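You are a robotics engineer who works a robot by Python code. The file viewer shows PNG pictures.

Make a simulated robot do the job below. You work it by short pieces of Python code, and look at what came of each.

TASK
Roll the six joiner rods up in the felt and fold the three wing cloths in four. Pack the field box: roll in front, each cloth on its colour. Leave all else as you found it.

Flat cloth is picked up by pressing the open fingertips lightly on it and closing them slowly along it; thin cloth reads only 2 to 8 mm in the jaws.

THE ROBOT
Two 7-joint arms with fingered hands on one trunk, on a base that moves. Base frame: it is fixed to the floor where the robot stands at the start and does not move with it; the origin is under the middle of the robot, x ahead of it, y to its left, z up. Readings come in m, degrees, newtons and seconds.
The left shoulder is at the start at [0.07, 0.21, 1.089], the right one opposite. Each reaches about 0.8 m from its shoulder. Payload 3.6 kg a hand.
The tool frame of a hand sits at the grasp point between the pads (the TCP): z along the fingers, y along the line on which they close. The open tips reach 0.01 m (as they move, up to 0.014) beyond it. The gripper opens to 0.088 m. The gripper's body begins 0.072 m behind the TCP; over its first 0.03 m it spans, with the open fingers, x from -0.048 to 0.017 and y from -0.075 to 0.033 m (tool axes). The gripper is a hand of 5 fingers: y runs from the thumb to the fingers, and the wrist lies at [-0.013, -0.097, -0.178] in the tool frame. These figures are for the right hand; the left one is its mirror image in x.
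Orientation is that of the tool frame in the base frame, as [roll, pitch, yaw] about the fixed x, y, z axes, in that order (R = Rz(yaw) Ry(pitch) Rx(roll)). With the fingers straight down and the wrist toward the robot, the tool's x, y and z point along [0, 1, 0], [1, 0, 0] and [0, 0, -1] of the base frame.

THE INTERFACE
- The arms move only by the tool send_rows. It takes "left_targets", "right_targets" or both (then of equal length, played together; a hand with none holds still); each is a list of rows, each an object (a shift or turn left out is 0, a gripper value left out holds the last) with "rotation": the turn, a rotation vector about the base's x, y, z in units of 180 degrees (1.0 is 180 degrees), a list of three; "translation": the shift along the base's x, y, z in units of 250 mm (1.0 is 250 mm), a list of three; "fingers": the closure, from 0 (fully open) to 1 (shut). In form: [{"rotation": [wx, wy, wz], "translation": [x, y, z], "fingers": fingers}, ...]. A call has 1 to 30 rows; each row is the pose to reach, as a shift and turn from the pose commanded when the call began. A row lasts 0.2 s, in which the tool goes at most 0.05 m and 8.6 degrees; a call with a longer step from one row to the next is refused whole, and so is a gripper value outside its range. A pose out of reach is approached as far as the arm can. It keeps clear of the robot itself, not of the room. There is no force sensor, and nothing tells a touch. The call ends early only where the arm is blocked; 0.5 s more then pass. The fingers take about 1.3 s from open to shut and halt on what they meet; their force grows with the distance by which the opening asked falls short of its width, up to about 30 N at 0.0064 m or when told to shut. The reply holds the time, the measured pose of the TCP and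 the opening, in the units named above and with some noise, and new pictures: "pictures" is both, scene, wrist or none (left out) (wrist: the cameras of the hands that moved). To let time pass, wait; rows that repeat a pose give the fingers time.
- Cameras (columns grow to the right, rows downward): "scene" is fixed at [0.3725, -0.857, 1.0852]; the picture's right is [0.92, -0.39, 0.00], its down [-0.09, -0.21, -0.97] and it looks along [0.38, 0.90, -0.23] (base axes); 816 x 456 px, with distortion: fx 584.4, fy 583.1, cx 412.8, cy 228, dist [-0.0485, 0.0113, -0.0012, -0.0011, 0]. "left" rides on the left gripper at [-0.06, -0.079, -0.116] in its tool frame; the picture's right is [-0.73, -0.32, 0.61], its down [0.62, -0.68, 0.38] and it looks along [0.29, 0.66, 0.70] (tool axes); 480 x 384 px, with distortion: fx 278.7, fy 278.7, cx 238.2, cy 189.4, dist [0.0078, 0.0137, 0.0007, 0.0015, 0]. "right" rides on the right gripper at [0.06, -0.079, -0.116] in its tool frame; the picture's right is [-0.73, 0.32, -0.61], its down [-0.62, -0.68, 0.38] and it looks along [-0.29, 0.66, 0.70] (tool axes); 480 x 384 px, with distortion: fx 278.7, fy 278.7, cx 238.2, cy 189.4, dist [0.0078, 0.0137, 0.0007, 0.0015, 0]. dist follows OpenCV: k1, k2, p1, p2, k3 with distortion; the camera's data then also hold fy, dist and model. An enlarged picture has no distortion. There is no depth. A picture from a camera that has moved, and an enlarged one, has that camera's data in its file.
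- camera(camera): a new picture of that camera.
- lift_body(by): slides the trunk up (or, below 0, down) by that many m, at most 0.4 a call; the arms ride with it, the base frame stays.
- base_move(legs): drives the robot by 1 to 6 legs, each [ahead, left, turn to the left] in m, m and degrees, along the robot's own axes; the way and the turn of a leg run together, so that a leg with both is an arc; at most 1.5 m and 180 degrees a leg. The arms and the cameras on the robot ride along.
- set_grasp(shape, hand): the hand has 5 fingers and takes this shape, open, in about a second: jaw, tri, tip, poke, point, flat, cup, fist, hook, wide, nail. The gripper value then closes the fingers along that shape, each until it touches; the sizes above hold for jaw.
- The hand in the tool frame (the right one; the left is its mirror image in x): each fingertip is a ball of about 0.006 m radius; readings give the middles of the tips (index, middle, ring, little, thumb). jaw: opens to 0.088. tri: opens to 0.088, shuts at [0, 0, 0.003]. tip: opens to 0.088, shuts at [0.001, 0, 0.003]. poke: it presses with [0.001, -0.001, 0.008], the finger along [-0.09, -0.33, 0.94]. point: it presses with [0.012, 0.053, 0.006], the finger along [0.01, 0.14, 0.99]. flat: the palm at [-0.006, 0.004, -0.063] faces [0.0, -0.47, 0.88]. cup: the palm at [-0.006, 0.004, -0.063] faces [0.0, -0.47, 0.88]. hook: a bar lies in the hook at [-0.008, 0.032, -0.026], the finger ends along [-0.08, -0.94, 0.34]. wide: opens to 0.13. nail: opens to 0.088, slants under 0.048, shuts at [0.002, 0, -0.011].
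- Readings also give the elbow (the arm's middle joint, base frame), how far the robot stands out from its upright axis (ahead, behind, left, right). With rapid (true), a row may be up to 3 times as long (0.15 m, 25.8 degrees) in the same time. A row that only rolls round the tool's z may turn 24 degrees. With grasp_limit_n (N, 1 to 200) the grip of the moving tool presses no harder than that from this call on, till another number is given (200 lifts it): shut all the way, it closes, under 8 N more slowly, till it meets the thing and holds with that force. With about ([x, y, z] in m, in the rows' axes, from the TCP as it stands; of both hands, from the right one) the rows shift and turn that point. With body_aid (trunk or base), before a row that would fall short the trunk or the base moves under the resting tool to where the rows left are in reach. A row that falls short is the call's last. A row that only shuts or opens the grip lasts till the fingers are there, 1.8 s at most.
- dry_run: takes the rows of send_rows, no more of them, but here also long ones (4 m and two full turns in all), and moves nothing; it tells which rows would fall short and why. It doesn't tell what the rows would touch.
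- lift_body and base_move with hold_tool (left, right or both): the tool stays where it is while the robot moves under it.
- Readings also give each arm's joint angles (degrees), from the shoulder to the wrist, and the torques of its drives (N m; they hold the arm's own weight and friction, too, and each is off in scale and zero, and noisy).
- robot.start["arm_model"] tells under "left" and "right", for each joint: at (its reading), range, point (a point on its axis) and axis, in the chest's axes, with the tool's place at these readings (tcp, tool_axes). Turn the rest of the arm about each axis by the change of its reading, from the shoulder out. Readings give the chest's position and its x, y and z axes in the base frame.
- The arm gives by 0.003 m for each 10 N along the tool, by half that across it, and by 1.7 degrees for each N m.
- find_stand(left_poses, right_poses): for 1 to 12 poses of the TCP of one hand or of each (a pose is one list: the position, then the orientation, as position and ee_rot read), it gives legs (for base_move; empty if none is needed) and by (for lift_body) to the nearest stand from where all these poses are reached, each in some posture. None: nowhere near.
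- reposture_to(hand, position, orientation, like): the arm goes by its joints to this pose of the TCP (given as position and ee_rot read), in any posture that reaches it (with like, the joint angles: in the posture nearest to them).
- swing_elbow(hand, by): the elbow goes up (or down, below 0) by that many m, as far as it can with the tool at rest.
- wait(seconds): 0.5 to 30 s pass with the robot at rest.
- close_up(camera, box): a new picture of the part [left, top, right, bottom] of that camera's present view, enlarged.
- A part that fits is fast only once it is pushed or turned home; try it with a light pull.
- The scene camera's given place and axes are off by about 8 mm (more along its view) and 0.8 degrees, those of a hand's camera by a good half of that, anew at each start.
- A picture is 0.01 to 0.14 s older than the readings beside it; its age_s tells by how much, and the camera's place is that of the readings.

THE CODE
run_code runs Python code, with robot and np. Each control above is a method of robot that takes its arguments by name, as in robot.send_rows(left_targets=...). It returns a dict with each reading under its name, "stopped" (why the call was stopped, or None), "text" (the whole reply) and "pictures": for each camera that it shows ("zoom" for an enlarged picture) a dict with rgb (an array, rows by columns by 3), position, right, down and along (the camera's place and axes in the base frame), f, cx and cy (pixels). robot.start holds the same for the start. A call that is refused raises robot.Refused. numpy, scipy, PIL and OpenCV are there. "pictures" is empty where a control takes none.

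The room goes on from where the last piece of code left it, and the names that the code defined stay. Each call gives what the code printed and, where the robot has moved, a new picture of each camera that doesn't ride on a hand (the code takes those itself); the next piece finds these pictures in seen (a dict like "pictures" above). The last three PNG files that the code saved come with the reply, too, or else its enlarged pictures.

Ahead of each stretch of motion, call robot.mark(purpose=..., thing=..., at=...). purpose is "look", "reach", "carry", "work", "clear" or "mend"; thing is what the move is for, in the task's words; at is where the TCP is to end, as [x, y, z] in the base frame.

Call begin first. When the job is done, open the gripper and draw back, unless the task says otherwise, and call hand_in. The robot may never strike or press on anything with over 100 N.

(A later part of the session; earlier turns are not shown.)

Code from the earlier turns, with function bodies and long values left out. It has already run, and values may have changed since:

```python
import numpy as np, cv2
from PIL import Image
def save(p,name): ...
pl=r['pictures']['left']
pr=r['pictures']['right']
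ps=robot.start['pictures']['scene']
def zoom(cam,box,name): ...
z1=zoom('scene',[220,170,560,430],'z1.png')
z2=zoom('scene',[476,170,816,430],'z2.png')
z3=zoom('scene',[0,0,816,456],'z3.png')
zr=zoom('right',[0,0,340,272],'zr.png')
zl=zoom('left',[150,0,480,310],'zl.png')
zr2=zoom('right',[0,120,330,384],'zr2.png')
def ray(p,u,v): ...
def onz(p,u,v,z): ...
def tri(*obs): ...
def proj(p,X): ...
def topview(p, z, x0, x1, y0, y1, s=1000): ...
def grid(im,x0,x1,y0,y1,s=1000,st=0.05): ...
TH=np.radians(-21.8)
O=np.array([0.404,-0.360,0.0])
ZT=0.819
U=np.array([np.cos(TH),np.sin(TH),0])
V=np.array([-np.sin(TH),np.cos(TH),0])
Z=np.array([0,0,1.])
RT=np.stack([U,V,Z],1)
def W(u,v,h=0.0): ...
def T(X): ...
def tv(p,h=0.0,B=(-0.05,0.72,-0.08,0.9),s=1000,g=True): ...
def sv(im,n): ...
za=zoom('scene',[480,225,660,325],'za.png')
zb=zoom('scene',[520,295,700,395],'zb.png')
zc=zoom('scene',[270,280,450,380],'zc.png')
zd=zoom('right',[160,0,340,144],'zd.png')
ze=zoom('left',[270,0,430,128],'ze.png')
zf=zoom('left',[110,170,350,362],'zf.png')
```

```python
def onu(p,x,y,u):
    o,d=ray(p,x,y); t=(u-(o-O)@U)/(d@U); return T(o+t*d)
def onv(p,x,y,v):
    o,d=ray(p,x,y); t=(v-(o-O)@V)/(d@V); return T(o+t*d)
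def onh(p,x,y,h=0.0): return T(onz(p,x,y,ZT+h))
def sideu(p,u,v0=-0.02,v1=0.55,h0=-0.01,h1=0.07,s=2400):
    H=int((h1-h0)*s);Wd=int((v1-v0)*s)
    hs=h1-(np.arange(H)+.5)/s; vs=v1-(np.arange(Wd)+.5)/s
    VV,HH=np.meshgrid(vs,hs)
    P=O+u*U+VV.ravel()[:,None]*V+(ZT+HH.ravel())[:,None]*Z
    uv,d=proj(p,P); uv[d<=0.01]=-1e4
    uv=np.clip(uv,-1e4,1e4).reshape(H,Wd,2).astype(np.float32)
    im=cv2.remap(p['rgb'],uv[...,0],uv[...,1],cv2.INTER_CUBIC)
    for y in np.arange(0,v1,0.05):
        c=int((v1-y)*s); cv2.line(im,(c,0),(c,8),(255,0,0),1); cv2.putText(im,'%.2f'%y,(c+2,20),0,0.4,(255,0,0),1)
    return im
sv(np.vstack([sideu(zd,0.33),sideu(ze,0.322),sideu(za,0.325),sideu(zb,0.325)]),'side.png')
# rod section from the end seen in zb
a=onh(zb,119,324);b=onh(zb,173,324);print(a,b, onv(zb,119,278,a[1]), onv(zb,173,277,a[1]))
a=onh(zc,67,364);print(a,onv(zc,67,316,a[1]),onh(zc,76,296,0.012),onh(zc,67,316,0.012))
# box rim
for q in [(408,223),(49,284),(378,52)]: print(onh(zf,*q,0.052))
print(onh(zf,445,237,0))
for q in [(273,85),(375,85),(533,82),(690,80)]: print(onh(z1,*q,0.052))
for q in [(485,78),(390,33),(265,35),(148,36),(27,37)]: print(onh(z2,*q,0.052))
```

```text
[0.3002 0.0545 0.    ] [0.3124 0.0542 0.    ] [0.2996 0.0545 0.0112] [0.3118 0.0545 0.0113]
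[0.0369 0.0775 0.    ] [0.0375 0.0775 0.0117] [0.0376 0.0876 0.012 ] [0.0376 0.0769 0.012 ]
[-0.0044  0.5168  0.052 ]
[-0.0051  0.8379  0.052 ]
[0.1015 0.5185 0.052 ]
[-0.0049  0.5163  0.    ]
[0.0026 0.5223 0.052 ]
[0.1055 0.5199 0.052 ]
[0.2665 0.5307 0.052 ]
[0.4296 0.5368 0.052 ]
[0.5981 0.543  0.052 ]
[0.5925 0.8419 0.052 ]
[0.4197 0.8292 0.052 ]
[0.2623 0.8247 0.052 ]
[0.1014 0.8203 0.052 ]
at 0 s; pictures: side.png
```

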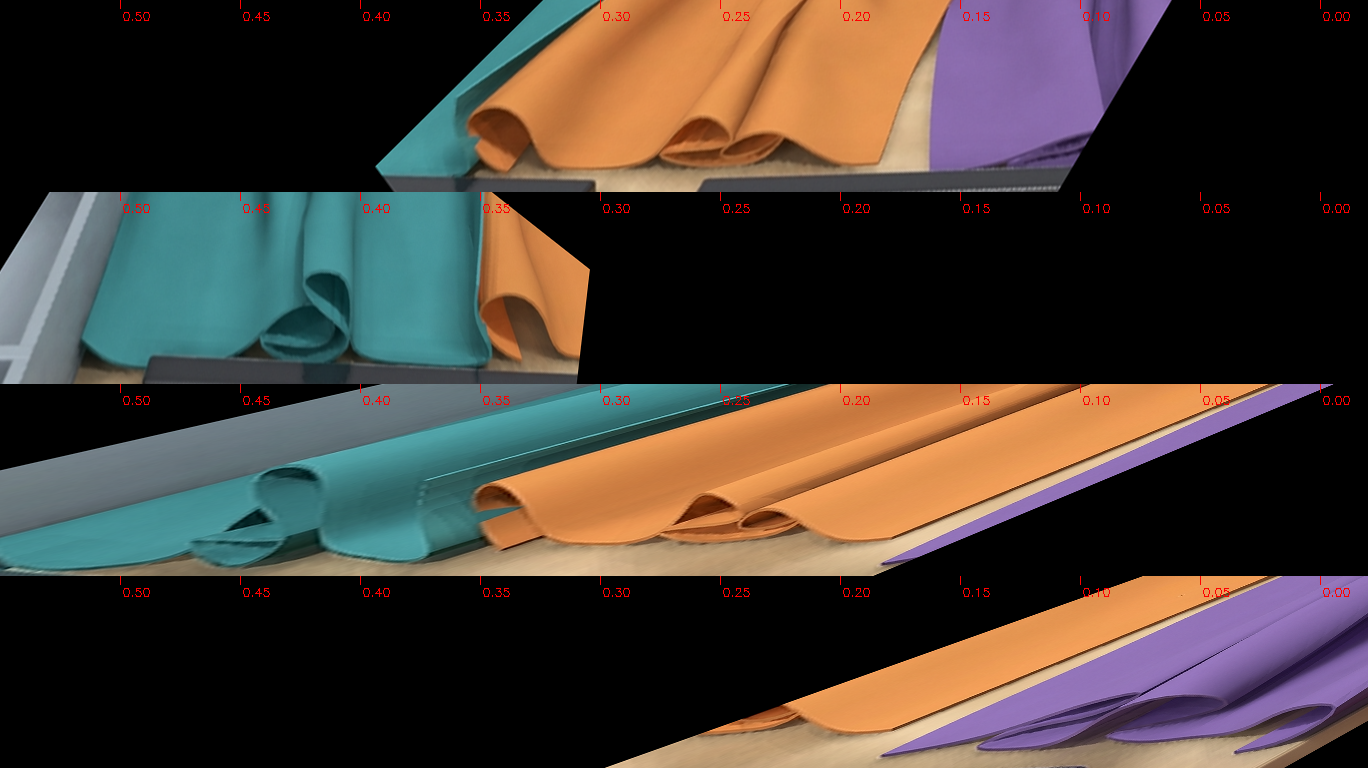

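```python
from scipy.spatial.transform import Rotation as Rot, Slerp
from scipy.optimize import least_squares
AM=robot.start['arm_model']
def fk(side,q,full=False):
    m=AM[side]; R=np.eye(3); t=np.zeros(3); pts=[]
    for i in range(7):
        a=np.array(m['axis'][i]);a=a/np.linalg.norm(a);p=np.array(m['point'][i])
        pts.append(R@p+t)
        Ri=Rot.from_rotvec(a*np.radians(q[i]-m['at'][i])).as_matrix()
        t=t+R@(p-Ri@p); R=R@Ri
    P=R@np.array(m['tcp'])+t; Rt=R@np.array(m['tool_axes']).T
    return (P,Rt,pts) if full else (P,Rt)
for s in('left','right'):
    P,Rt,pts=fk(s,AM[s]['at'],True)
    print(s,np.linalg.norm(pts[3]-pts[1]),np.linalg.norm(pts[5]-pts[3]),np.linalg.norm(pts[5]-pts[1]))
    q=[0,0,0,2,0,0,0]; P,Rt,pts=fk(s,q,True); print(np.round(pts,3),P.round(3),Rt.round(2),np.linalg.norm(pts[5]-pts[1]))
R0=np.array([[0,1,0],[1,0,0],[0,0,-1.]])  # columns: tool x,y,z in table frame (u,v,h)
def ori(yaw=0,pitch=0,roll=0):
    # table-frame orientation: default, then pitch about the hand's left axis (+: fingers point back), roll about its forward axis, yaw about up
    return Rot.from_euler('xyz',[roll,pitch,yaw],degrees=True).as_matrix()@R0
def ik(side,p,Rt,stand,q0=None,n=6):
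    # stand = (u,v,heading rel. table deg, chest z)
    Rc=Rot.from_euler('z',stand[2],degrees=True).as_matrix()
    pc=Rc.T@(np.array(p)-np.array([stand[0],stand[1],stand[3]-ZT])); Rr=Rc.T@Rt
    rg=np.array(AM[side]['range']);mid=rg.mean(1);hw=(rg[:,1]-rg[:,0])/2
    def f(q):
        P,R=fk(side,q)
        return np.r_[(P-pc)*100,Rot.from_matrix(Rr.T@R).as_rotvec()*20,0.05*((q-mid)/hw)**3]
    best=None
    s0=np.array(AM[side]['at'] if q0 is None else q0,float)
    r=least_squares(f,np.clip(s0,rg[:,0]+1,rg[:,1]-1),bounds=(rg[:,0],rg[:,1]),max_nfev=60)
    e=np.linalg.norm(r.fun[:3])/100,np.degrees(np.linalg.norm(r.fun[3:6])/20)
    return r.x.round(0),round(e[0],4),round(e[1],1)
for st in [(-0.36,0.33,0,1.15),(-0.28,0.33,0,1.15),(-0.28,0.33,0,1.25)]:
    print('stand',st)
    for nm,s,p,o in [('r1','right',(0.137,0.08,0.01),ori(90)),('r4','right',(0.172,0.233,0.01),ori(90)),('r5','right',(0.308,0.155,0.01),ori(0)),
        ('place','right',(0.1,0.377,0.01),ori(0)),('edgeR','right',(0.03,0.29,0.01),ori(0)),('edgeL','left',(0.03,0.465,0.01),ori(0)),('r6','left',(0.305,0.385,0.01),ori(0)),
        ('cl','right',(0.36,0.03,0.01),ori(0)),('clfar','right',(0.53,0.2,0.01),ori(0,-20)),('box','left',(0.515,0.67,0.02),ori(0,-20)),('roll','right',(0.05,0.6,0.02),ori(0))]:
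        print(nm,ik(s,p,o,st))
```

```text
left 0.30812430932985474 0.2926916637008987 0.43448169121379554
[[ 0.067  0.143  0.   ]
 [ 0.067  0.211  0.   ]
 [ 0.067  0.211 -0.092]
 [ 0.097  0.211 -0.307]
 [ 0.071  0.211 -0.401]
 [ 0.079  0.211 -0.599]
 [ 0.081  0.211 -0.654]] [ 0.057  0.198 -0.8  ] [[ 0.    0.82 -0.57]
 [ 1.   -0.   -0.  ]
 [-0.   -0.57 -0.82]] 0.5989058043001092
right 0.3082161741375685 0.29272792828836813 0.32364611846892277
[[ 0.067 -0.141  0.   ]
 [ 0.067 -0.209  0.   ]
 [ 0.068 -0.209 -0.092]
 [ 0.097 -0.21  -0.306]
 [ 0.072 -0.21  -0.401]
 [ 0.079 -0.21  -0.598]
 [ 0.081 -0.21  -0.653]] [ 0.057 -0.197 -0.8  ] [[-0.    0.82 -0.57]
 [ 1.   -0.   -0.  ]
 [-0.   -0.57 -0.82]] 0.5990417917741101
stand (-0.36, 0.33, 0, 1.15)
r1 (array([ 106.,   53., -147.,  109., -132.,    5., -172.]), np.float64(0.0427), np.float64(25.9))
r4 (array([ 102.,   25., -147.,   82., -164.,  -31., -117.]), np.float64(0.0102), np.float64(9.9))
r5 (array([  67.,   31.,  -78.,   70., -135.,   56., -132.]), np.float64(0.0), np.float64(0.0))
place (array([  94.,    6., -121.,  105., -133.,   71.,  -63.]), np.float64(0.0), np.float64(0.0))
edgeR (array([ 102.,   14., -133.,  129., -142.,   73.,  -47.]), np.float64(0.0), np.float64(0.0))
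edgeL (array([  87.,   46., -122.,  137.,   25.,  -77.,  108.]), np.float64(0.0), np.float64(0.0))
r6 (array([ 76.,  15., -94.,  63.,  48., -56.,  63.]), np.float64(0.0), np.float64(0.0))
cl (array([  70.,   28.,  -74.,   39., -113.,   44., -167.]), np.float64(0.0), np.float64(0.0))
clfar (array([  70.,   -1.,  -62.,   11., -161.,   15., -137.]), np.float64(0.0896), np.float64(7.4))
box (array([ 72.,  16., -81.,  11.,  86., -10.,  -6.]), np.float64(0.081), np.float64(8.1))
roll (array([  74.,  -23., -101.,   71., -139.,   81.,  -78.]), np.float64(0.0137), np.float64(5.7))
stand (-0.28, 0.33, 0, 1.15)
r1 (array([ 107.,   61., -147.,  123., -134.,   16., -172.]), np.float64(0.0479), np.float64(22.4))
r4 (array([ 110.,   32., -147.,  114., -112.,    4., -172.]), np.float64(0.0177), np.float64(11.4))
r5 (array([  72.,   43.,  -91.,   95., -139.,   59., -113.]), np.float64(0.0), np.float64(0.0))
place (array([ 107.,   -7., -132.,  119., -129.,   69.,  -39.]), np.float64(0.0), np.float64(0.0))
edgeR (array([ 112.,   -7., -142.,  140., -140.,   74.,  -18.]), np.float64(0.0), np.float64(0.0))
edgeL (array([  98.,   29., -142.,  144.,   24.,  -81.,  133.]), np.float64(0.0222), np.float64(2.9))
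r6 (array([  83.,   24., -106.,   89.,   44.,  -61.,   84.]), np.float64(0.0), np.float64(0.0))
cl (array([  57.,   46.,  -63.,   76., -131.,   54., -148.]), np.float64(0.0), np.float64(0.0))
clfar (array([  71.,   -1.,  -78.,   11., -141.,   18., -140.]), np.float64(0.0198), np.float64(2.1))
box (array([ 71.,  18., -80.,  11., 102., -16., -23.]), np.float64(0.0149), np.float64(2.0))
roll (array([  80.,  -23., -108.,   86., -133.,   81.,  -64.]), np.float64(0.0209), np.float64(9.7))
stand (-0.28, 0.33, 0, 1.25)
r1 (array([  88.,   52., -147.,   92., -164.,  -24., -147.]), np.float64(0.0237), np.float64(12.8))
r4 (array([  92.,   26., -147.,   91., -164.,  -16., -126.]), np.float64(0.0044), np.float64(4.3))
r5 (array([  62.,   37.,  -94.,   82., -148.,   48., -109.]), np.float64(0.0), np.float64(0.0))
place (array([  85.,   -5., -135.,  106., -144.,   73.,  -43.]), np.float64(0.0), np.float64(0.0))
edgeR (array([  88.,   -1., -147.,  126., -154.,   81.,  -26.]), np.float64(0.0006), np.float64(0.3))
edgeL (array([  4.,  47., -61., 133., -10., -79.,  72.]), np.float64(0.0), np.float64(0.0))
r6 (array([ 60.,  21., -91.,  76.,  28., -58.,  76.]), np.float64(0.0), np.float64(0.0))
cl (array([  58.,   40.,  -81.,   61., -128.,   35., -143.]), np.float64(0.0), np.float64(0.0))
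clfar (array([  63.,   -0.,  -92.,   11., -164.,   11., -103.]), np.float64(0.057), np.float64(3.3))
box (array([ 61.,  17., -69.,  11., 100.,  -6., -31.]), np.float64(0.0489), np.float64(4.2))
roll (array([  51.,  -23., -104.,   70., -161.,   81.,  -76.]), np.float64(0.0136), np.float64(7.7))
at 0 s; pictures: none, as the robot has not moved
```

```python
QN=[40,40,-50,90,40,-50,40]
tests=[('r1','right',(0.137,0.08,0.01),ori(90)),('r4','right',(0.172,0.233,0.01),ori(90)),('r5','right',(0.308,0.155,0.01),ori(0)),
        ('place','right',(0.1,0.377,0.01),ori(0)),('edgeR','right',(0.03,0.29,0.01),ori(0)),('edgeL','left',(0.03,0.465,0.01),ori(0)),('r6','left',(0.305,0.385,0.01),ori(0)),
        ('cl','right',(0.36,0.03,0.01),ori(0)),('clfar','right',(0.53,0.2,0.01),ori(0,-20)),('box','left',(0.515,0.67,0.02),ori(0,-20)),('roll','right',(0.05,0.6,0.02),ori(0)),('rollL','left',(0.05,0.67,0.02),ori(0)),
        ('r4L','left',(0.172,0.233,0.01),ori(-90)),('foldL','left',(0.25,0.45,0.01),ori(-90)),('foldR','right',(0.25,0.45,0.01),ori(90))]
for st in [(-0.42,0.25,0,1.15),(-0.34,0.33,0,1.15),(-0.34,0.33,0,1.27)]:
    print('stand',st)
    for nm,s,p,o in tests:
        print(nm,*ik(s,p,o,st,QN))
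```

```text
stand (-0.42, 0.25, 0, 1.15)
r1 [ 72.  40. -87.  69. 116. -62. -73.] 0.0 0.0
r4 [ 73.  15. -84.  51. 110. -61. -65.] 0.0 0.0
r5 [ 69.   4. -66.  32.  41. -51.  33.] 0.0 0.0
place [  86.   -6. -112.   78.   51.  -69.  100.] 0.0 0.0
edgeR [  94.    7. -121.  108.   45.  -73.  117.] 0.0 0.0
edgeL [ 59.  64. -85. 127.  29. -67.  75.] 0.0 0.0
r6 [ 67.  11. -62.  40.  40. -53.  31.] 0.0 0.0
cl [ 71.   5. -29.  11.  28. -40.   2.] 0.0212 4.2
clfar [ 70.  -6. -59.  11.   3. -15.  58.] 0.154 10.9
box [ 71.  20. -60.  11.  74.  -9. -15.] 0.1491 13.1
roll [ 64. -23. -90.  62.  26. -70.  90.] 0.0605 15.5
rollL [  1.  77. -16. 108.  56. -46.  29.] 0.0 0.0
r4L [ 72.  10. -84.  47. 108. -60. -64.] 0.0 0.0
foldL [  77.   13.  -92.   11.  129.  -75. -100.] 0.0183 5.3
foldR [ 75. -22. -90.  11. 116. -46. -71.] 0.0599 14.1
stand (-0.34, 0.33, 0, 1.15)
r1 [ 68.  60. -85.  89. 116. -60. -75.] 0.0 0.0
r4 [ 70.  39. -86.  85. 106. -55. -56.] 0.0 0.0
r5 [ 60.  33. -68.  77.  39. -61.  46.] 0.0 0.0
place [  95.    5. -122.  109.   47.  -73.  121.] 0.0 0.0
edgeR [ 103.   11. -135.  132.   38.  -75.  138.] 0.0 0.0
edgeL [  88.   46. -125.  140.   23.  -79.  111.] 0.0 0.0
r6 [ 77.  18. -97.  71.  47. -58.  69.] 0.0 0.0
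cl [ 62.  33. -59.  51.  53. -51.  17.] 0.0 0.0
clfar [ 67.  -3. -28.  11.  -0. -16.  30.] 0.0718 6.2
box [ 70.  16. -64.  11.  76. -13. -12.] 0.0639 6.8
roll [  76.  -23. -104.   75.   43.  -81.  106.] 0.0147 6.4
rollL [ 14.  92. -45. 132.  32. -44.  68.] 0.0 0.0
r4L [ 71.  10. -87.  70.  95. -52. -39.] 0.0 0.0
foldL [ 73.  28. -86.  57. 116. -64. -73.] 0.0 0.0
foldR [ 73. -17. -71.  13.  99. -64. -72.] 0.0001 0.0
stand (-0.34, 0.33, 0, 1.27)
r1 [ 49.  50. -75.  73. 111. -57. -87.] 0.0 0.0
r4 [ 54.  31. -78.  68. 100. -53. -69.] 0.0 0.0
r5 [ 50.  24. -66.  58.  31. -46.  44.] 0.0 0.0
place [ 12.  -1. -48.  93. -19. -77.  49.] 0.0 0.0
edgeR [ -1.  15. -46. 115. -18. -78.  49.] 0.0 0.0
edgeL [ 11.  43. -59. 122.  -3. -74.  69.] 0.0 0.0
r6 [ 54.   9. -73.  50.  25. -50.  55.] 0.0 0.0
cl [ 60.  14. -57.  11.  66. -29. -10.] 0.0038 0.7
clfar [ 59.  -2. -35.  11. -20. -10.  56.] 0.1179 5.5
box [ 64.  16. -95.  11.  69.  -1.  25.] 0.1077 7.1
roll [ 41. -23. -90.  60.   4. -78.  90.] 0.0182 4.9
rollL [  8.  76. -52. 116.  13. -39.  71.] 0.0 0.0
r4L [ 56.   2. -80.  49.  90. -49. -57.] 0.0 0.0
foldL [ 60.  12. -72.  25. 107. -65. -94.] 0.0 0.0
foldR [ 62. -16. -80.  11. 106. -49. -81.] 0.0231 5.5
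at 0 s; pictures: none, as the robot has not moved
```

```python
S={'last':robot.start}; CMD={}; FING={'left':0.0,'right':0.0}
def meas(r,s):
    return np.array(r[s+'_position'],float),Rot.from_euler('xyz',r[s+'_ee_rot'],degrees=True).as_matrix()
def sync(r,sides=('left','right')):
    S['last']=r
    for s in sides: CMD[s]=meas(r,s)
sync(robot.start)
def stand(r=None):
    r=r or S['last']; x,y,hd=r['robot x, y, heading']; t=T([x,y,0])
    return (t[0],t[1],hd-np.degrees(TH),r['chest position'][2])
def eul(Rt): return Rot.from_matrix(Rt@R0.T).as_euler('xyz',degrees=True)[::-1].round(1)  # yaw,pitch,roll in table frame
def rep(r=None,sides=('left','right')):
    r=r or S['last']
    print('t',r['clock'],'stopped',r['stopped'],'stand',np.round(stand(r),3))
    for s in sides:
        P,R=meas(r,s)
        print(' ',s,'at',T(P),eul(RT.T@R),'err',((RT.T@(P-CMD[s][0]))*1000).round(1),'w',r[s+'_width'],'q',np.round(r[s+'_joint angles']).astype(int).tolist())
def tips(s,r=None):
    r=r or S['last'];P,R=meas(r,s)
    return np.array([T(P+R@np.array(t)) for t in r[s+'_fingertips']])
def cur(s): return T(CMD[s][0]).astype(float),RT.T@CMD[s][1]
def leg_to(u,v,hd):
    st=stand(); th=np.radians(hd-st[2]); d=np.array([u-st[0],v-st[1]])
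    a=-(np.radians(st[2])+th/2); d=np.array([[np.cos(a),-np.sin(a)],[np.sin(a),np.cos(a)]])@d
    if abs(th)>1e-4: d=d/(np.sin(th/2)/(th/2))
    return [float(d[0]),float(d[1]),float(np.degrees(th))]
def mark(purpose,thing,p): robot.mark(purpose=purpose,thing=thing,at=[round(float(x),4) for x in W(*p)])
def dense(s,wps,rad=0.03,start=None):
    # waypoints: (p, R or None, fingers or None[, speed m/row]) in table frame -> dense rounded path
    p,R=cur(s) if start is None else start[:2]; f=FING[s] if start is None else start[2]
    Ps=[np.array(p,float)];Rs=[R];Fs=[f];Vs=[]
    for w in wps:
        w=list(w)+[None]*(4-len(w))
        Ps.append(np.array(w[0],float) if w[0] is not None else Ps[-1]);Rs.append(w[1] if w[1] is not None else Rs[-1]);Fs.append(w[2] if w[2] is not None else Fs[-1]);Vs.append(w[3] or 0.042)
    n=len(Ps)-1; N=200
    t=np.linspace(0,n,n*N+1); Ps=np.array(Ps)
    P=np.stack([np.interp(t,range(n+1),Ps[:,k]) for k in range(3)],1)
    L=np.linalg.norm(np.diff(Ps,axis=0),axis=1)
    for i in range(1,n):
        if L[i-1]<1e-5 or L[i]<1e-5: continue
        r=min(rad,0.45*L[i-1],0.45*L[i]); a=max(1,int(N*r/L[i-1]));b=max(1,int(N*r/L[i]))
        A,Bp,C=P[i*N-a].copy(),Ps[i],P[i*N+b].copy()
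        w=np.r_[np.linspace(0,.5,a+1),np.linspace(.5,1,b+1)[1:]][:,None]
        P[i*N-a:i*N+b+1]=(1-w)**2*A+2*w*(1-w)*Bp+w**2*C
    Q=Slerp(range(n+1),Rot.from_matrix(np.array(Rs)))(t); F=np.interp(t,range(n+1),Fs)
    seg=np.minimum((t[:-1]+1e-9).astype(int),n-1)
    c=np.maximum.reduce([np.linalg.norm(np.diff(P,axis=0),axis=1)/np.array(Vs)[seg],np.degrees((Q[1:]*Q[:-1].inv()).magnitude())/7.8,np.abs(np.diff(F))/0.16,np.full(len(seg),1e-6)])
    return t,P,Q,F,c
def rows_for(paths,rad=0.03,ease=True):
    D={s:dense(s,w,rad) for s,w in paths.items()}
    same=len({len(d[0]) for d in D.values()})==1
    if same:
        c=np.maximum.reduce([d[4] for d in D.values()]); C={s:np.r_[0,np.cumsum(c)] for s in D}
    else: C={s:np.r_[0,np.cumsum(d[4])] for s,d in D.items()}
    tot=max(c[-1] for c in C.values())
    if ease and tot>2.5:
        n=int(np.ceil(tot+1.0)); wts=np.ones(n); wts[0]=wts[-1]=0.5
    else:
        n=max(1,int(np.ceil(tot-1e-6))); wts=np.ones(n)
    fr=np.cumsum(wts)/wts.sum(); out={}
    for s,(t,P,Q,F,c) in D.items():
        ti=np.interp(fr*C[s][-1],C[s],t); Qi=Slerp(t,Q)(np.clip(ti,0,t[-1])).as_matrix()
        out[s]=[(np.array([np.interp(x,t,P[:,k]) for k in range(3)]),Qi[j],float(np.interp(x,t,F))) for j,x in enumerate(ti)]
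    return out
def enc(s,rows):
    P0,Rc=CMD[s]
    return [dict(translation=((W(*p)-P0)/0.25).tolist(),rotation=(Rot.from_matrix(RT@R@Rc.T).as_rotvec()/np.pi).tolist(),fingers=float(np.clip(f,0,1))) for p,R,f in rows]
PICS=[]
def play(rows,pics=None,quiet=False,**kw):
    n=len(next(iter(rows.values())))
    k=int(np.ceil(n/30)); m=int(np.ceil(n/k))
    for i in range(0,n,m):
        args={s+'_targets':enc(s,rw[i:i+m]) for s,rw in rows.items()}
        if pics and i+m>=n: args['pictures']=pics
        r=robot.send_rows(**args,**kw); S['last']=r
        for s,rw in rows.items():
            p,R,f=rw[i:i+m][-1]; CMD[s]=(W(*p),RT@R); FING[s]=f
        bad=r['stopped'] or any(np.linalg.norm(meas(r,s)[0]-CMD[s][0])>0.012 for s in rows)
        if bad:
            print('!!',r['text']); rep(r); sync(r,list(rows)); raise RuntimeError('move fell short')
    if not quiet: rep(r,list(rows))
    return r
def go(pics=None,rad=0.03,quiet=False,ease=True,kw={},**paths):
    return play(rows_for(paths,rad,ease),pics,quiet,**kw)
def dry(rad=0.03,**paths):
    rows=rows_for(paths,rad); n=len(next(iter(rows.values())))
    idx=np.unique(np.linspace(0,n-1,min(n,30)).round().astype(int))
    r=robot.dry_run(**{s+'_targets':enc(s,[rw[i] for i in idx]) for s,rw in rows.items()})
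    print(n,'rows:',r['text'][:700]); return r
def cam(c,name=None,scale=2):
    p=robot.camera(camera=c)['pictures'][c]; p['cam']=c; PICS.append(p)
    if name: 
        im=Image.fromarray(p['rgb']); im.resize((im.width*scale,im.height*scale),Image.BICUBIC).save(name)
    return p
def fo(w): return float(np.clip(1-w/0.088,0,1))
leg=leg_to(-0.38,0.29,0); print(leg)
mark('reach','joiner rods',(0.07,-0.05,0.27))
r=robot.lift_body(by=0.09); sync(r)
r=robot.base_move(legs=[leg]); sync(r); rep(r); print(r['text'])
```

```text
[0.14998818794104624, 0.08084522728522055, -21.8]
t 3.9 stopped None stand [-0.377  0.291 -0.1    1.179]
  left at [0.1861 0.3826 0.3237] [0.  0.1 0.1] err [0. 0. 0.] w 0.0878 q [112, 34, -93, 99, 76, -81, 66]
  right at [ 0.0715 -0.0479  0.2604] [0.  0.  0.1] err [0. 0. 0.] w 0.0877 q [48, 82, -29, 126, -107, 81, -140]
clock: 3.9
left_position: [0.7189, -0.0739, 1.1427]
left_ee_rot: [-179.9, -0.1, 68.2]
left_width: 0.0878
left_shape: jaw
left_fingertips: [[-0.0044, 0.049, 0.0022], [0.0086, 0.0497, 0.003], [0.0229, 0.0501, -0.0001], [0.0362, 0.0486, -0.0159], [-0.0001, -0.0502, 0.0007]]
left_joint angles: [111.9, 33.7, -92.9, 98.6, 75.7, -80.9, 66.3]
left_joint torques: [12.26, -0.45, 5.28, -2.41, -0.51, 0.32, 0.12]
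left_elbow: [0.5929, 0.2637, 1.281]
right_position: [0.4526, -0.431, 1.0794]
right_ee_rot: [-180.0, -0.1, 68.2]
right_width: 0.0877
right_shape: jaw
right_fingertips: [[0.0057, 0.0496, 0.002], [-0.0085, 0.0502, 0.0036], [-0.0226, 0.0503, -0.0001], [-0.0364, 0.0491, -0.0156], [-0.0005, -0.0506, 0.001]]
right_joint angles: [48.0, 82.1, -28.7, 126.0, -106.7, 80.6, -139.9]
right_joint torques: [6.76, 3.64, 7.71, -0.32, -0.34, -0.48, -0.04]
right_elbow: [0.0886, -0.4719, 1.1605]
trunk travel left (down, up): [-0.715, 0.225]
robot x, y, heading: [0.1622, 0.05, -21.9]
stands out: [0.63, 0.267, 0.419, 0.584]
chest position: [0.1616, 0.0477, 1.1789]
chest axes: [[0.9285, -0.3713, -0.0019], [0.3713, 0.9285, 0.001], [0.0014, -0.0016, 1.0]]
at 4 s; pictures: scene
```

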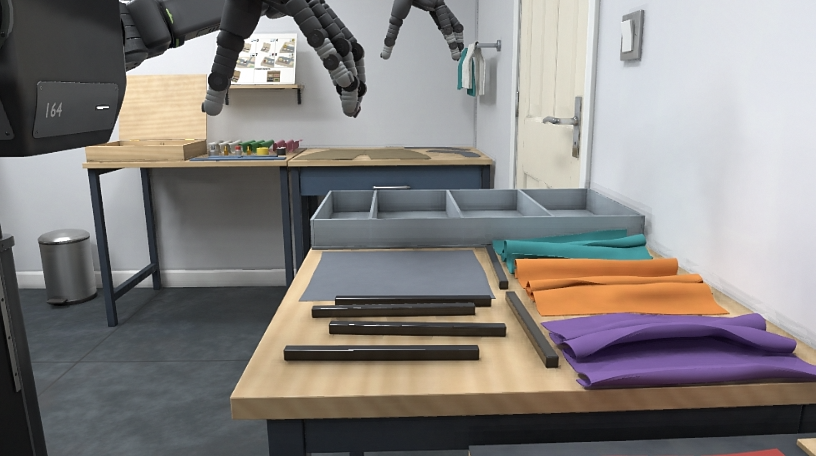

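```python
pl1=cam('left','l1.png'); pr1=cam('right','r1.png')
zs=zoom('scene',[205,25,330,95],'zs.png')
```

```text
zs.png (453, 816, 3) {'f': 3688.1, 'cx': 1331.4, 'cy': 1295.9}
at 4 s; pictures: l1.png, r1.png, zs.png
```

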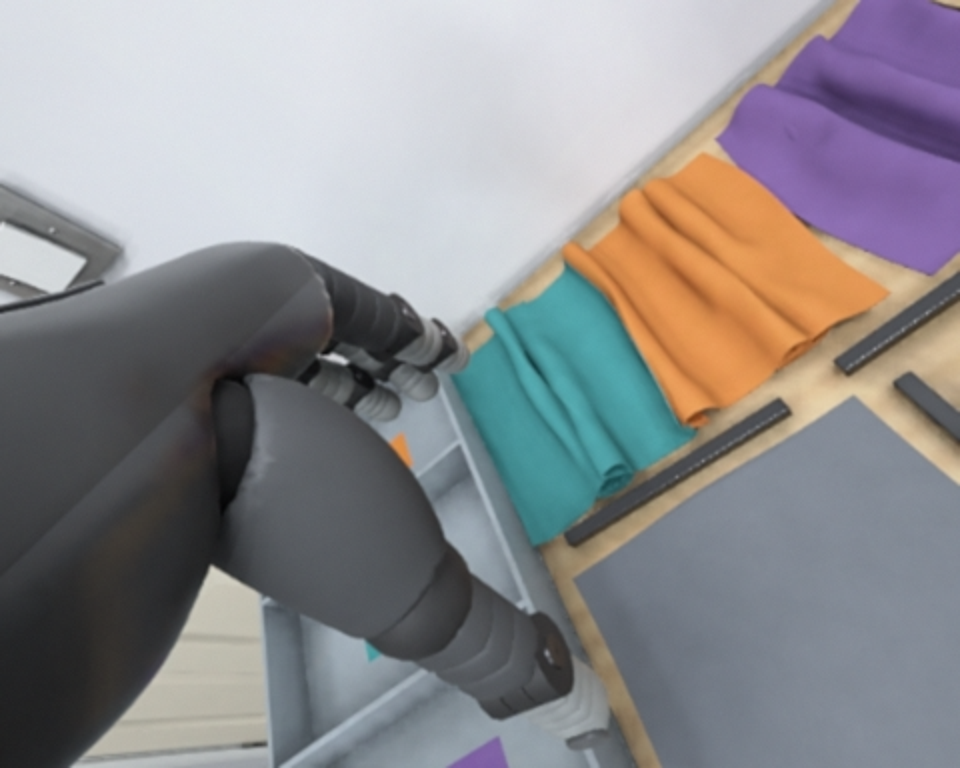

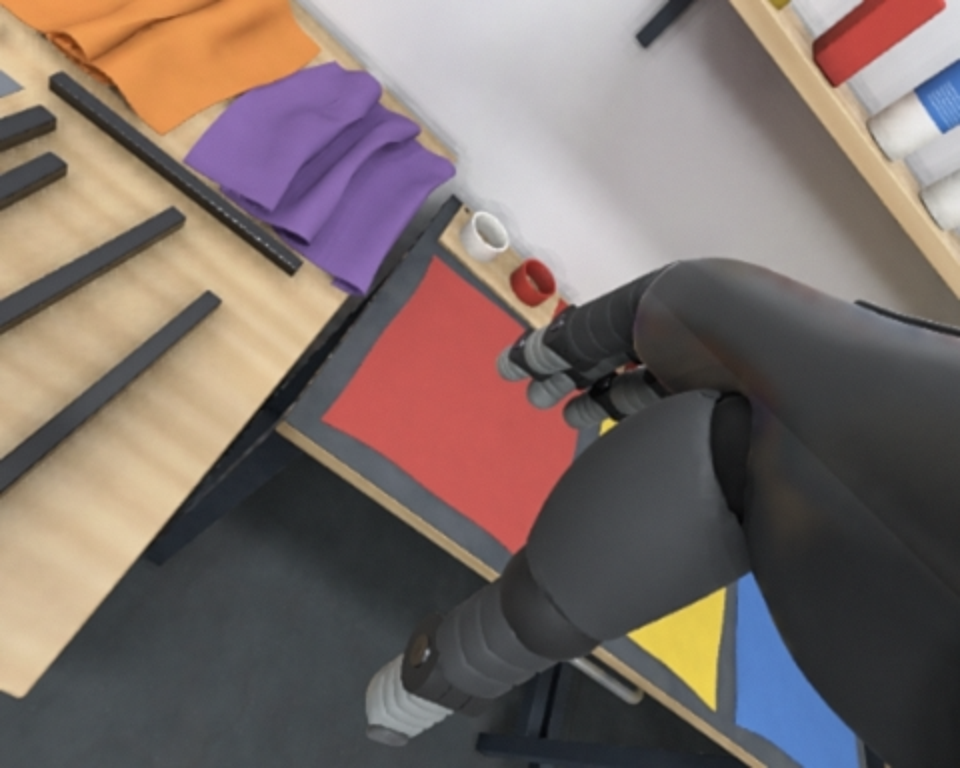

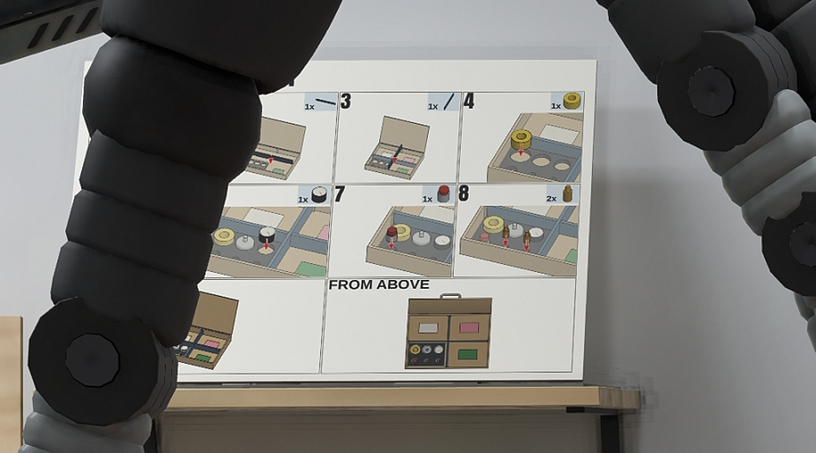

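```python
def repost(s,p,Rt,like):
    r=robot.reposture_to(hand=s,position=W(*p).tolist(),orientation=Rot.from_matrix(RT@Rt).as_euler('xyz',degrees=True).tolist(),like=[float(x) for x in like])
    sync(r,[s]); rep(r,[s]); return r
q,e1,e2=ik('right',(0.137,0.08,0.12),ori(90),stand(),QN); print(q,e1,e2)
mark('clear','felt',(0.08,0.60,0.17))
go(left=[((0.08,0.60,0.17),ori(-5),None)])
mark('reach','joiner rod',(0.137,0.08,0.12))
repost('right',(0.137,0.08,0.12),ori(90),q)
pl2=cam('left','l1.png'); pr2=cam('right','r1.png')
```

```text
[ 84.  54. -93.  87. 121. -64. -67.] 0.0 0.0
t 6.7 stopped None stand [-0.377  0.291 -0.1    1.178]
  left at [0.0798 0.6013 0.1704] [-5.1 -0.  -0.2] err [-0.2  1.3  0.4] w 0.0878 q [111, 84, -115, 128, 63, -58, 47]
t 11.6 stopped None stand [-0.377  0.291 -0.1    1.178]
  right at [0.1371 0.0808 0.1202] [90.  -0.1 -0.2] err [0. 0. 0.] w 0.0878 q [81, 55, -88, 88, 118, -66, -65]
at 12 s; pictures: scene, l1.png, r1.png
```

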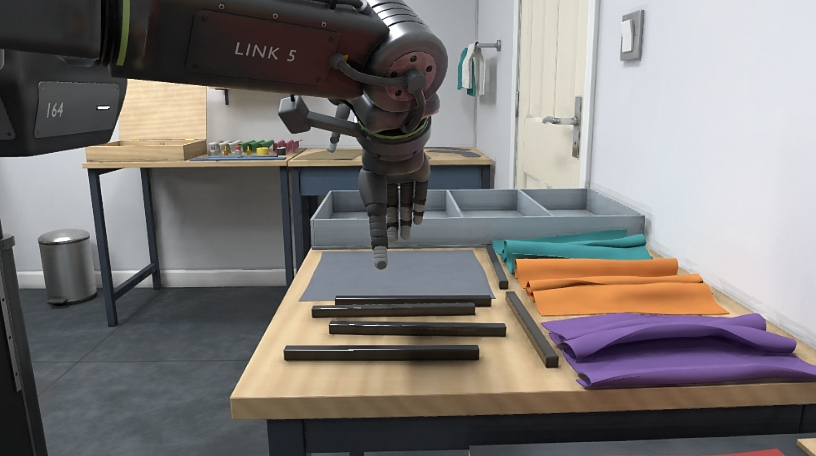

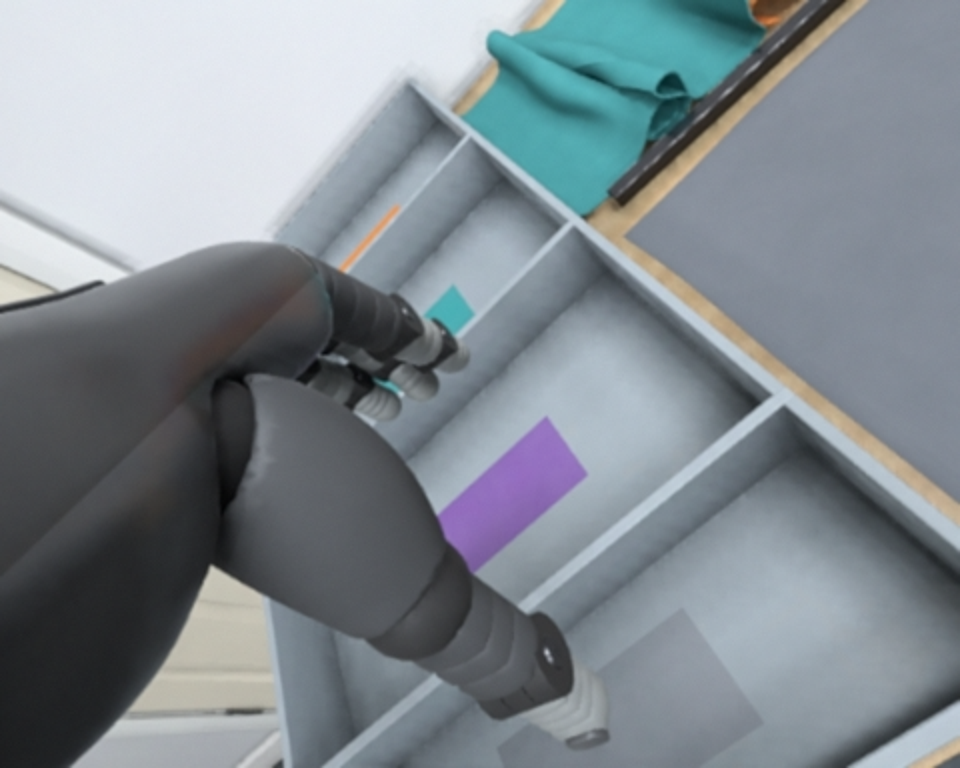

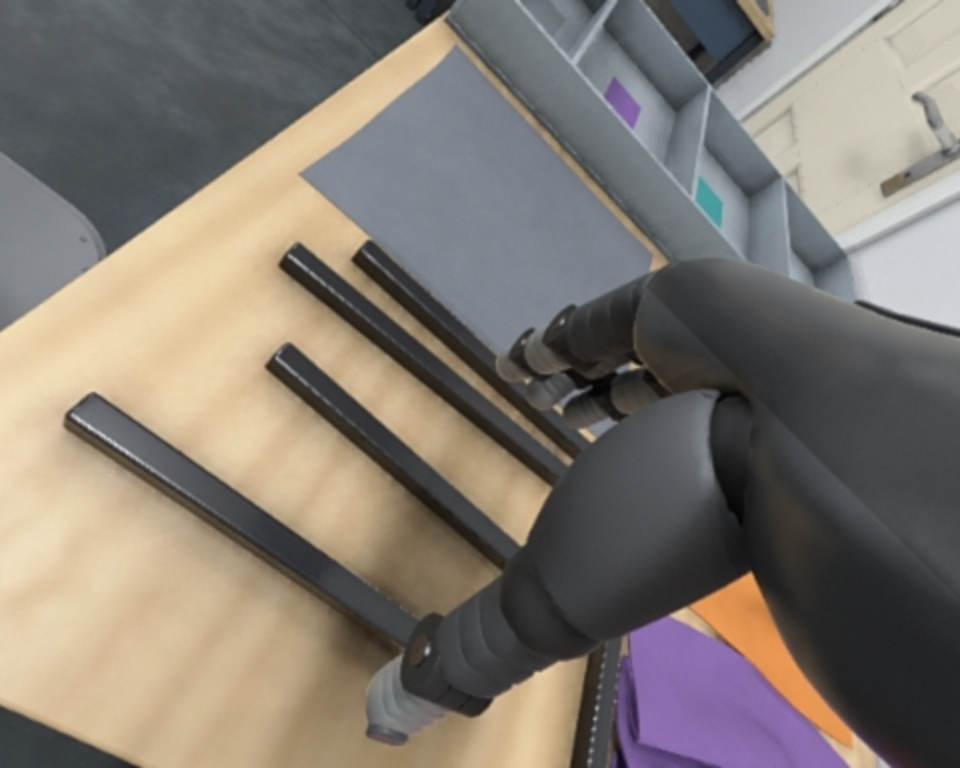

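```python
for p in (ps,z1,z2,z3,za,zb,zc): p['cam']='scene'
for p in (pr,zr,zr2,zd): p['cam']='right'
for p in (pl,zl,ze,zf): p['cam']='left'
def h2(p,x,y): return (p,x/2-0.25,y/2-0.25)
OBS={
'FNR':[h2(pr2,301,174),(zc,133,95),(z1,251,225)],
'FNL':[h2(pr2,456,45),(z1,291,139.5),(zl,305,333)],
'FFL':[h2(pl2,625,237),h2(pl1,574,578),h2(ze,237,663),(z1,551,138)],
'FFR':[h2(pl1,853,396),h2(pr1,22,89),h2(zd,149,397),(za,70,330)],
'ONR':[h2(pl1,890,293),h2(pr1,164,133),h2(zd,371,552),(za,279,408),(zb,101,93)],
'OFR':[h2(pl1,706,153),h2(pr1,320,51),h2(zd,703,463),(z2,634,247)],
'PNL':[h2(pl1,932,274),h2(pr1,185,161),(zb,93,124),(za,273,439)],
'TC':[(z1,131.5,396),(zr2,172,338),h2(pr1,22,695)],
'PP1':[h2(pl2,547,417),h2(zf,575,1),h2(pl1,499,737)],
'PP2':[h2(pl2,587,475),h2(zf,581,100)],
'GP1':[h2(pl2,682,609),h2(zf,595,293)],
'GP2':[h2(pl2,763,721),h2(zf,605,429)],
'TNL':[h2(pl2,582,217),h2(pl1,533,546),h2(ze,149,569),(za,57,68)],
'R1a':[h2(pr2,69,412),(zc,68,316)],
'R1b':[h2(pr2,93,393),(zc,76,296)],
'R3b':[h2(pr2,297,242),(zc,199,115)],
'R2b':[h2(pr2,288,342),(zc,277,184)],
}
CAL={c:np.zeros(6) for c in('scene','left','right')}
def corr(p,c=None):
    c=CAL[p['cam']] if c is None else c
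    A=np.stack([p['right'],p['down'],p['along']],1).astype(float)
    q=dict(p); q['position']=np.array(p['position'])+A@c[:3]
    A2=A@Rot.from_rotvec(c[3:]).as_matrix(); q['right'],q['down'],q['along']=A2.T
    return q
def ba(OBS,flat=('FNR','FNL','FFL','FFR'),extra=[]):
    names=list(OBS); X0=np.array([tri(*OBS[n])[0] for n in names]); cams=['scene','left','right']
    def f(x):
        C={c:x[6*i:6*i+6] for i,c in enumerate(cams)}; X=x[19:].reshape(-1,3); res=[]
        for n,Xi in zip(names,X):
            for p,a,b in OBS[n]:
                uv,d=proj(corr(p,C[p['cam']]),Xi)
                sig=np.hypot(1.0,p['f']*0.0007/d[0])
                res+=list((uv[0]-[a,b])/sig)
            if n in flat: res.append((Xi[2]-x[18]-0.001)/0.0005)
            if n[0]=='R': res.append((Xi[2]-x[18]-0.0118)/0.0005)
            if n=='TC': res.append((Xi[2]-x[18])/0.001)
        for p,a,b,Xk,sg in extra:
            uv,d=proj(corr(p,C[p['cam']]),Xk); res+=list((uv[0]-[a,b])*d[0]/p['f']/sg)
        for c in cams:
            k=1 if c=='scene' else 0.55
            res+=list(C[c][:3]/(0.006*k))+list(C[c][3:]/(np.radians(0.6)*k))
        return np.array(res)
    r=least_squares(f,np.r_[np.zeros(18),ZT,X0.ravel()],loss='soft_l1')
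    cov=np.linalg.inv(r.jac.T@r.jac)
    for i,c in enumerate(cams):
        CAL[c]=r.x[6*i:6*i+6]; print(c,(CAL[c][:3]*1000).round(1),np.degrees(CAL[c][3:]).round(2))
    print('table z',r.x[18].round(4),'+-',np.sqrt(cov[18,18]).round(4),'rms',np.sqrt(np.mean(r.fun**2)).round(2))
    for n,Xi in zip(names,r.x[19:].reshape(-1,3)): print(n,T(Xi))
ba(OBS)
print(tips('right'))
zt=zoom('scene',[330,200,466,276],'zt.png'); zt['cam']='scene'
im=zt['rgb'].copy()
for t in tips('right'):
    uv,d=proj(corr(zt),W(*t)); cv2.circle(im,tuple(int(x) for x in uv[0].round()),int(0.006*zt['f']/d[0]),(255,0,0),1)
sv(im,'zt.png')
```

```text
scene [-2.6 -0.8 -1.1] [ 0.13 -0.08  0.11]
left [-1.8  0.   3.3] [ 0.02 -0.12 -0.28]
right [-0.5 -2.6  0.2] [ 0.12 -0.56  0.39]
table z 0.8215 +- 0.0029 rms 0.63
FNR [0.0187 0.2541 0.0034]
FNL [0.0174 0.5034 0.0034]
FFL [0.2783 0.5023 0.0034]
FFR [0.2777 0.2533 0.0035]
ONR [0.3242 0.1873 0.0047]
OFR [0.5554 0.1818 0.0055]
PNL [0.3165 0.1625 0.0057]
TC [-0.002   0.0049  0.0012]
PP1 [0.2044 0.6148 0.0108]
PP2 [0.1581 0.6163 0.0071]
GP1 [0.0747 0.6159 0.0066]
GP2 [0.0251 0.6155 0.0062]
TNL [0.3147 0.5172 0.0168]
R1a [0.0338 0.077  0.0143]
R1b [0.0339 0.087  0.0144]
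R3b [0.0451 0.2047 0.0143]
R2b [0.0724 0.1542 0.0143]
[[0.1314 0.1304 0.1183]
 [0.1456 0.131  0.1167]
 [0.1597 0.1311 0.1205]
 [0.1734 0.1299 0.136 ]
 [0.1376 0.0302 0.1191]]
zt.png (453, 816, 3) {'f': 3469.0, 'cx': 495.8, 'cy': 166.7}
at 12 s; pictures: zt.png
```

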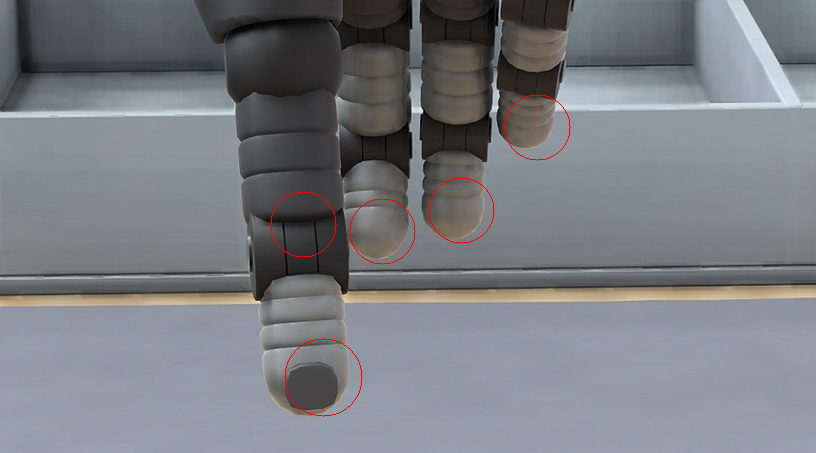

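```python
tp=tips('right')
EX=[(zt,304,377,W(*tp[4]),0.0015),(zt,378,228,W(*tp[1]),0.0015),(zt,453,208,W(*tp[2]),0.0015),(zt,526,120,W(*tp[3]),0.0015)]
ba(OBS,extra=EX)
ZT=0.821
Bq=(0.0,0.36,0.0,0.53)
sv(tv(corr(pr),0.012,Bq,2000),'a.png'); sv(tv(corr(pl1),0.012,Bq,2000),'b.png'); sv(tv(corr(pr1),0.012,Bq,2000),'c.png')
```

```text
scene [-0.6 -0.5 -1.7] [ 0.11 -0.14  0.22]
left [-1.7 -0.3  4.3] [ 0.05 -0.09 -0.28]
right [ 0.  -2.2  1.4] [ 0.13 -0.61  0.45]
table z 0.8207 +- 0.0012 rms 0.63
FNR [0.0194 0.2549 0.0026]
FNL [0.0183 0.5036 0.0027]
FFL [0.2792 0.5022 0.0027]
FFR [0.2788 0.2529 0.0028]
ONR [0.3253 0.1868 0.0039]
OFR [0.5565 0.1812 0.0044]
PNL [0.3176 0.162  0.0049]
TC [-0.0012  0.0046  0.0008]
PP1 [0.2053 0.6146 0.0101]
PP2 [0.1585 0.6159 0.0072]
GP1 [0.0754 0.6155 0.0066]
GP2 [0.0258 0.6151 0.0062]
TNL [0.3158 0.5171 0.0159]
R1a [0.0346 0.0777 0.0135]
R1b [0.0347 0.0877 0.0136]
R3b [0.0459 0.2055 0.0136]
R2b [0.0733 0.1549 0.0136]
at 12 s; pictures: a.png, b.png, c.png
```

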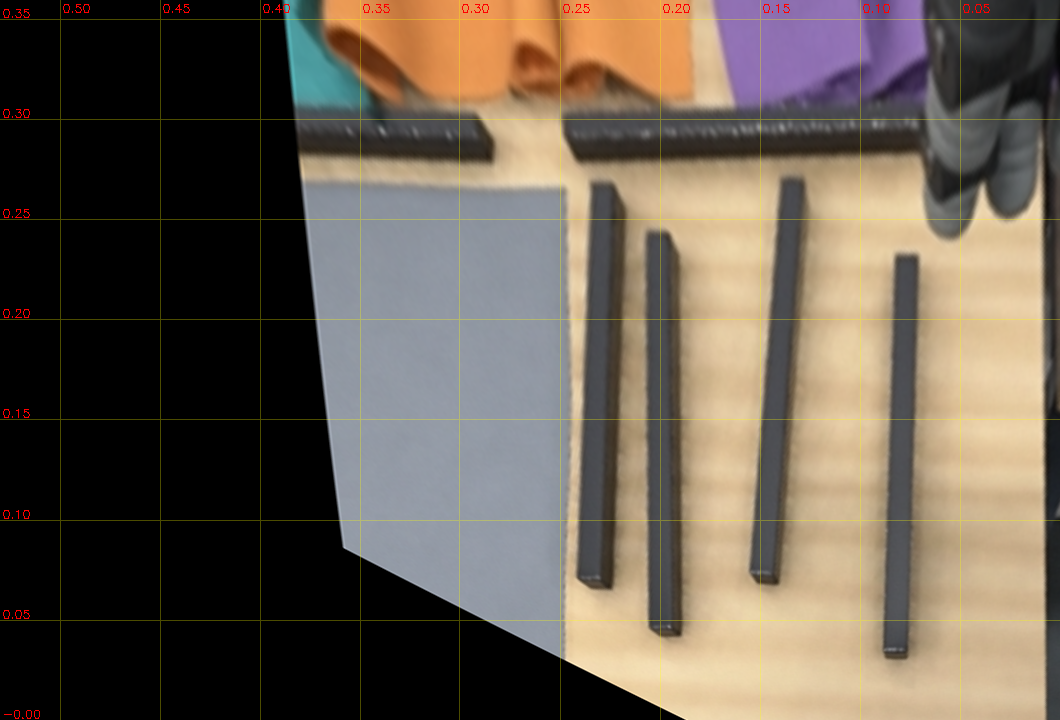

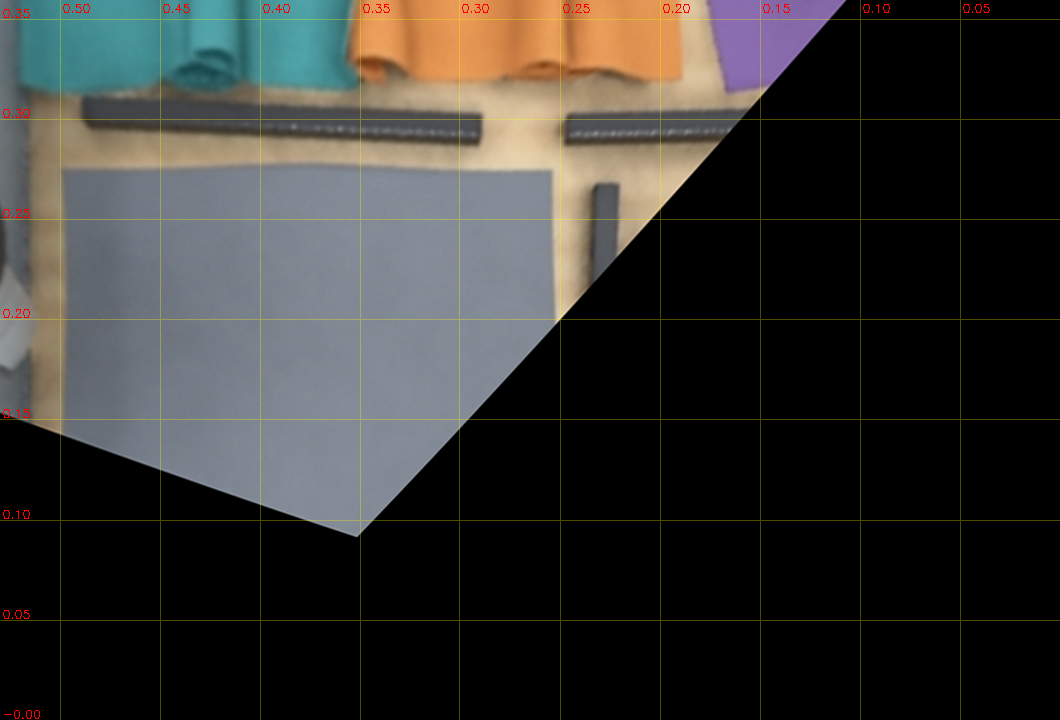

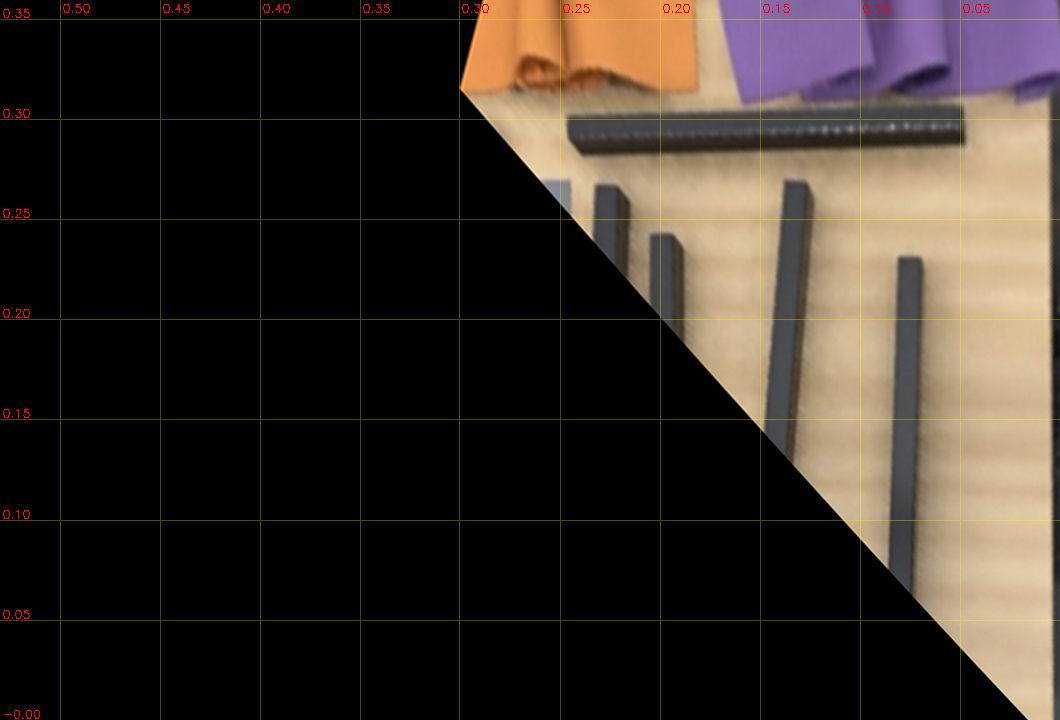

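```python
RODS={1:(0.134,0.0795,90-1.7),2:(0.1728,0.141,90-4.5),3:(0.1458,0.200,90.4),4:(0.170,0.2317,90-1.9),5:(0.299,0.1475,1.3),6:(0.3008,0.3895,-2.4)}
XO=0.004  # the pinch's middle lies this far from the TCP toward the little finger
def rodtcp(u,v,yaw,h):
    R=ori(yaw); p=np.array([u,v,h])+R[:,0]*XO; return p,R
p,R=rodtcp(*RODS[1],0.016)
mark('reach','joiner rod',p)
r=go(right=[(p+[0,0,0.035],R,fo(0.034)),(p,R,None,0.02)])
print(tips('right'),r['right_fingertips'])
pr3=cam('right','r1.png')
zt=zoom('scene',[310,290,446,366],'zt.png')
```

```text
t 13.4 stopped None stand [-0.377  0.291 -0.1    1.179]
  right at [0.1294 0.0779 0.015 ] [88.5  0.1  0.5] err [-0.6 -1.7 -1. ] w 0.0337 q [70, 52, -91, 83, 117, -56, -72]
[[0.125  0.0996 0.0111]
 [0.1391 0.1006 0.0111]
 [0.1526 0.1003 0.0156]
 [0.1661 0.1028 0.0244]
 [0.1287 0.0549 0.0128]] [[0.0049, 0.0216, 0.0039], [-0.0091, 0.0229, 0.0038], [-0.0226, 0.023, -0.0008], [-0.0359, 0.0258, -0.0098], [0.0001, -0.023, 0.0022]]
zt.png (453, 816, 3) {'f': 3446.3, 'cx': 613.7, 'cy': -367.1}
at 13 s; pictures: scene, r1.png, zt.png
```

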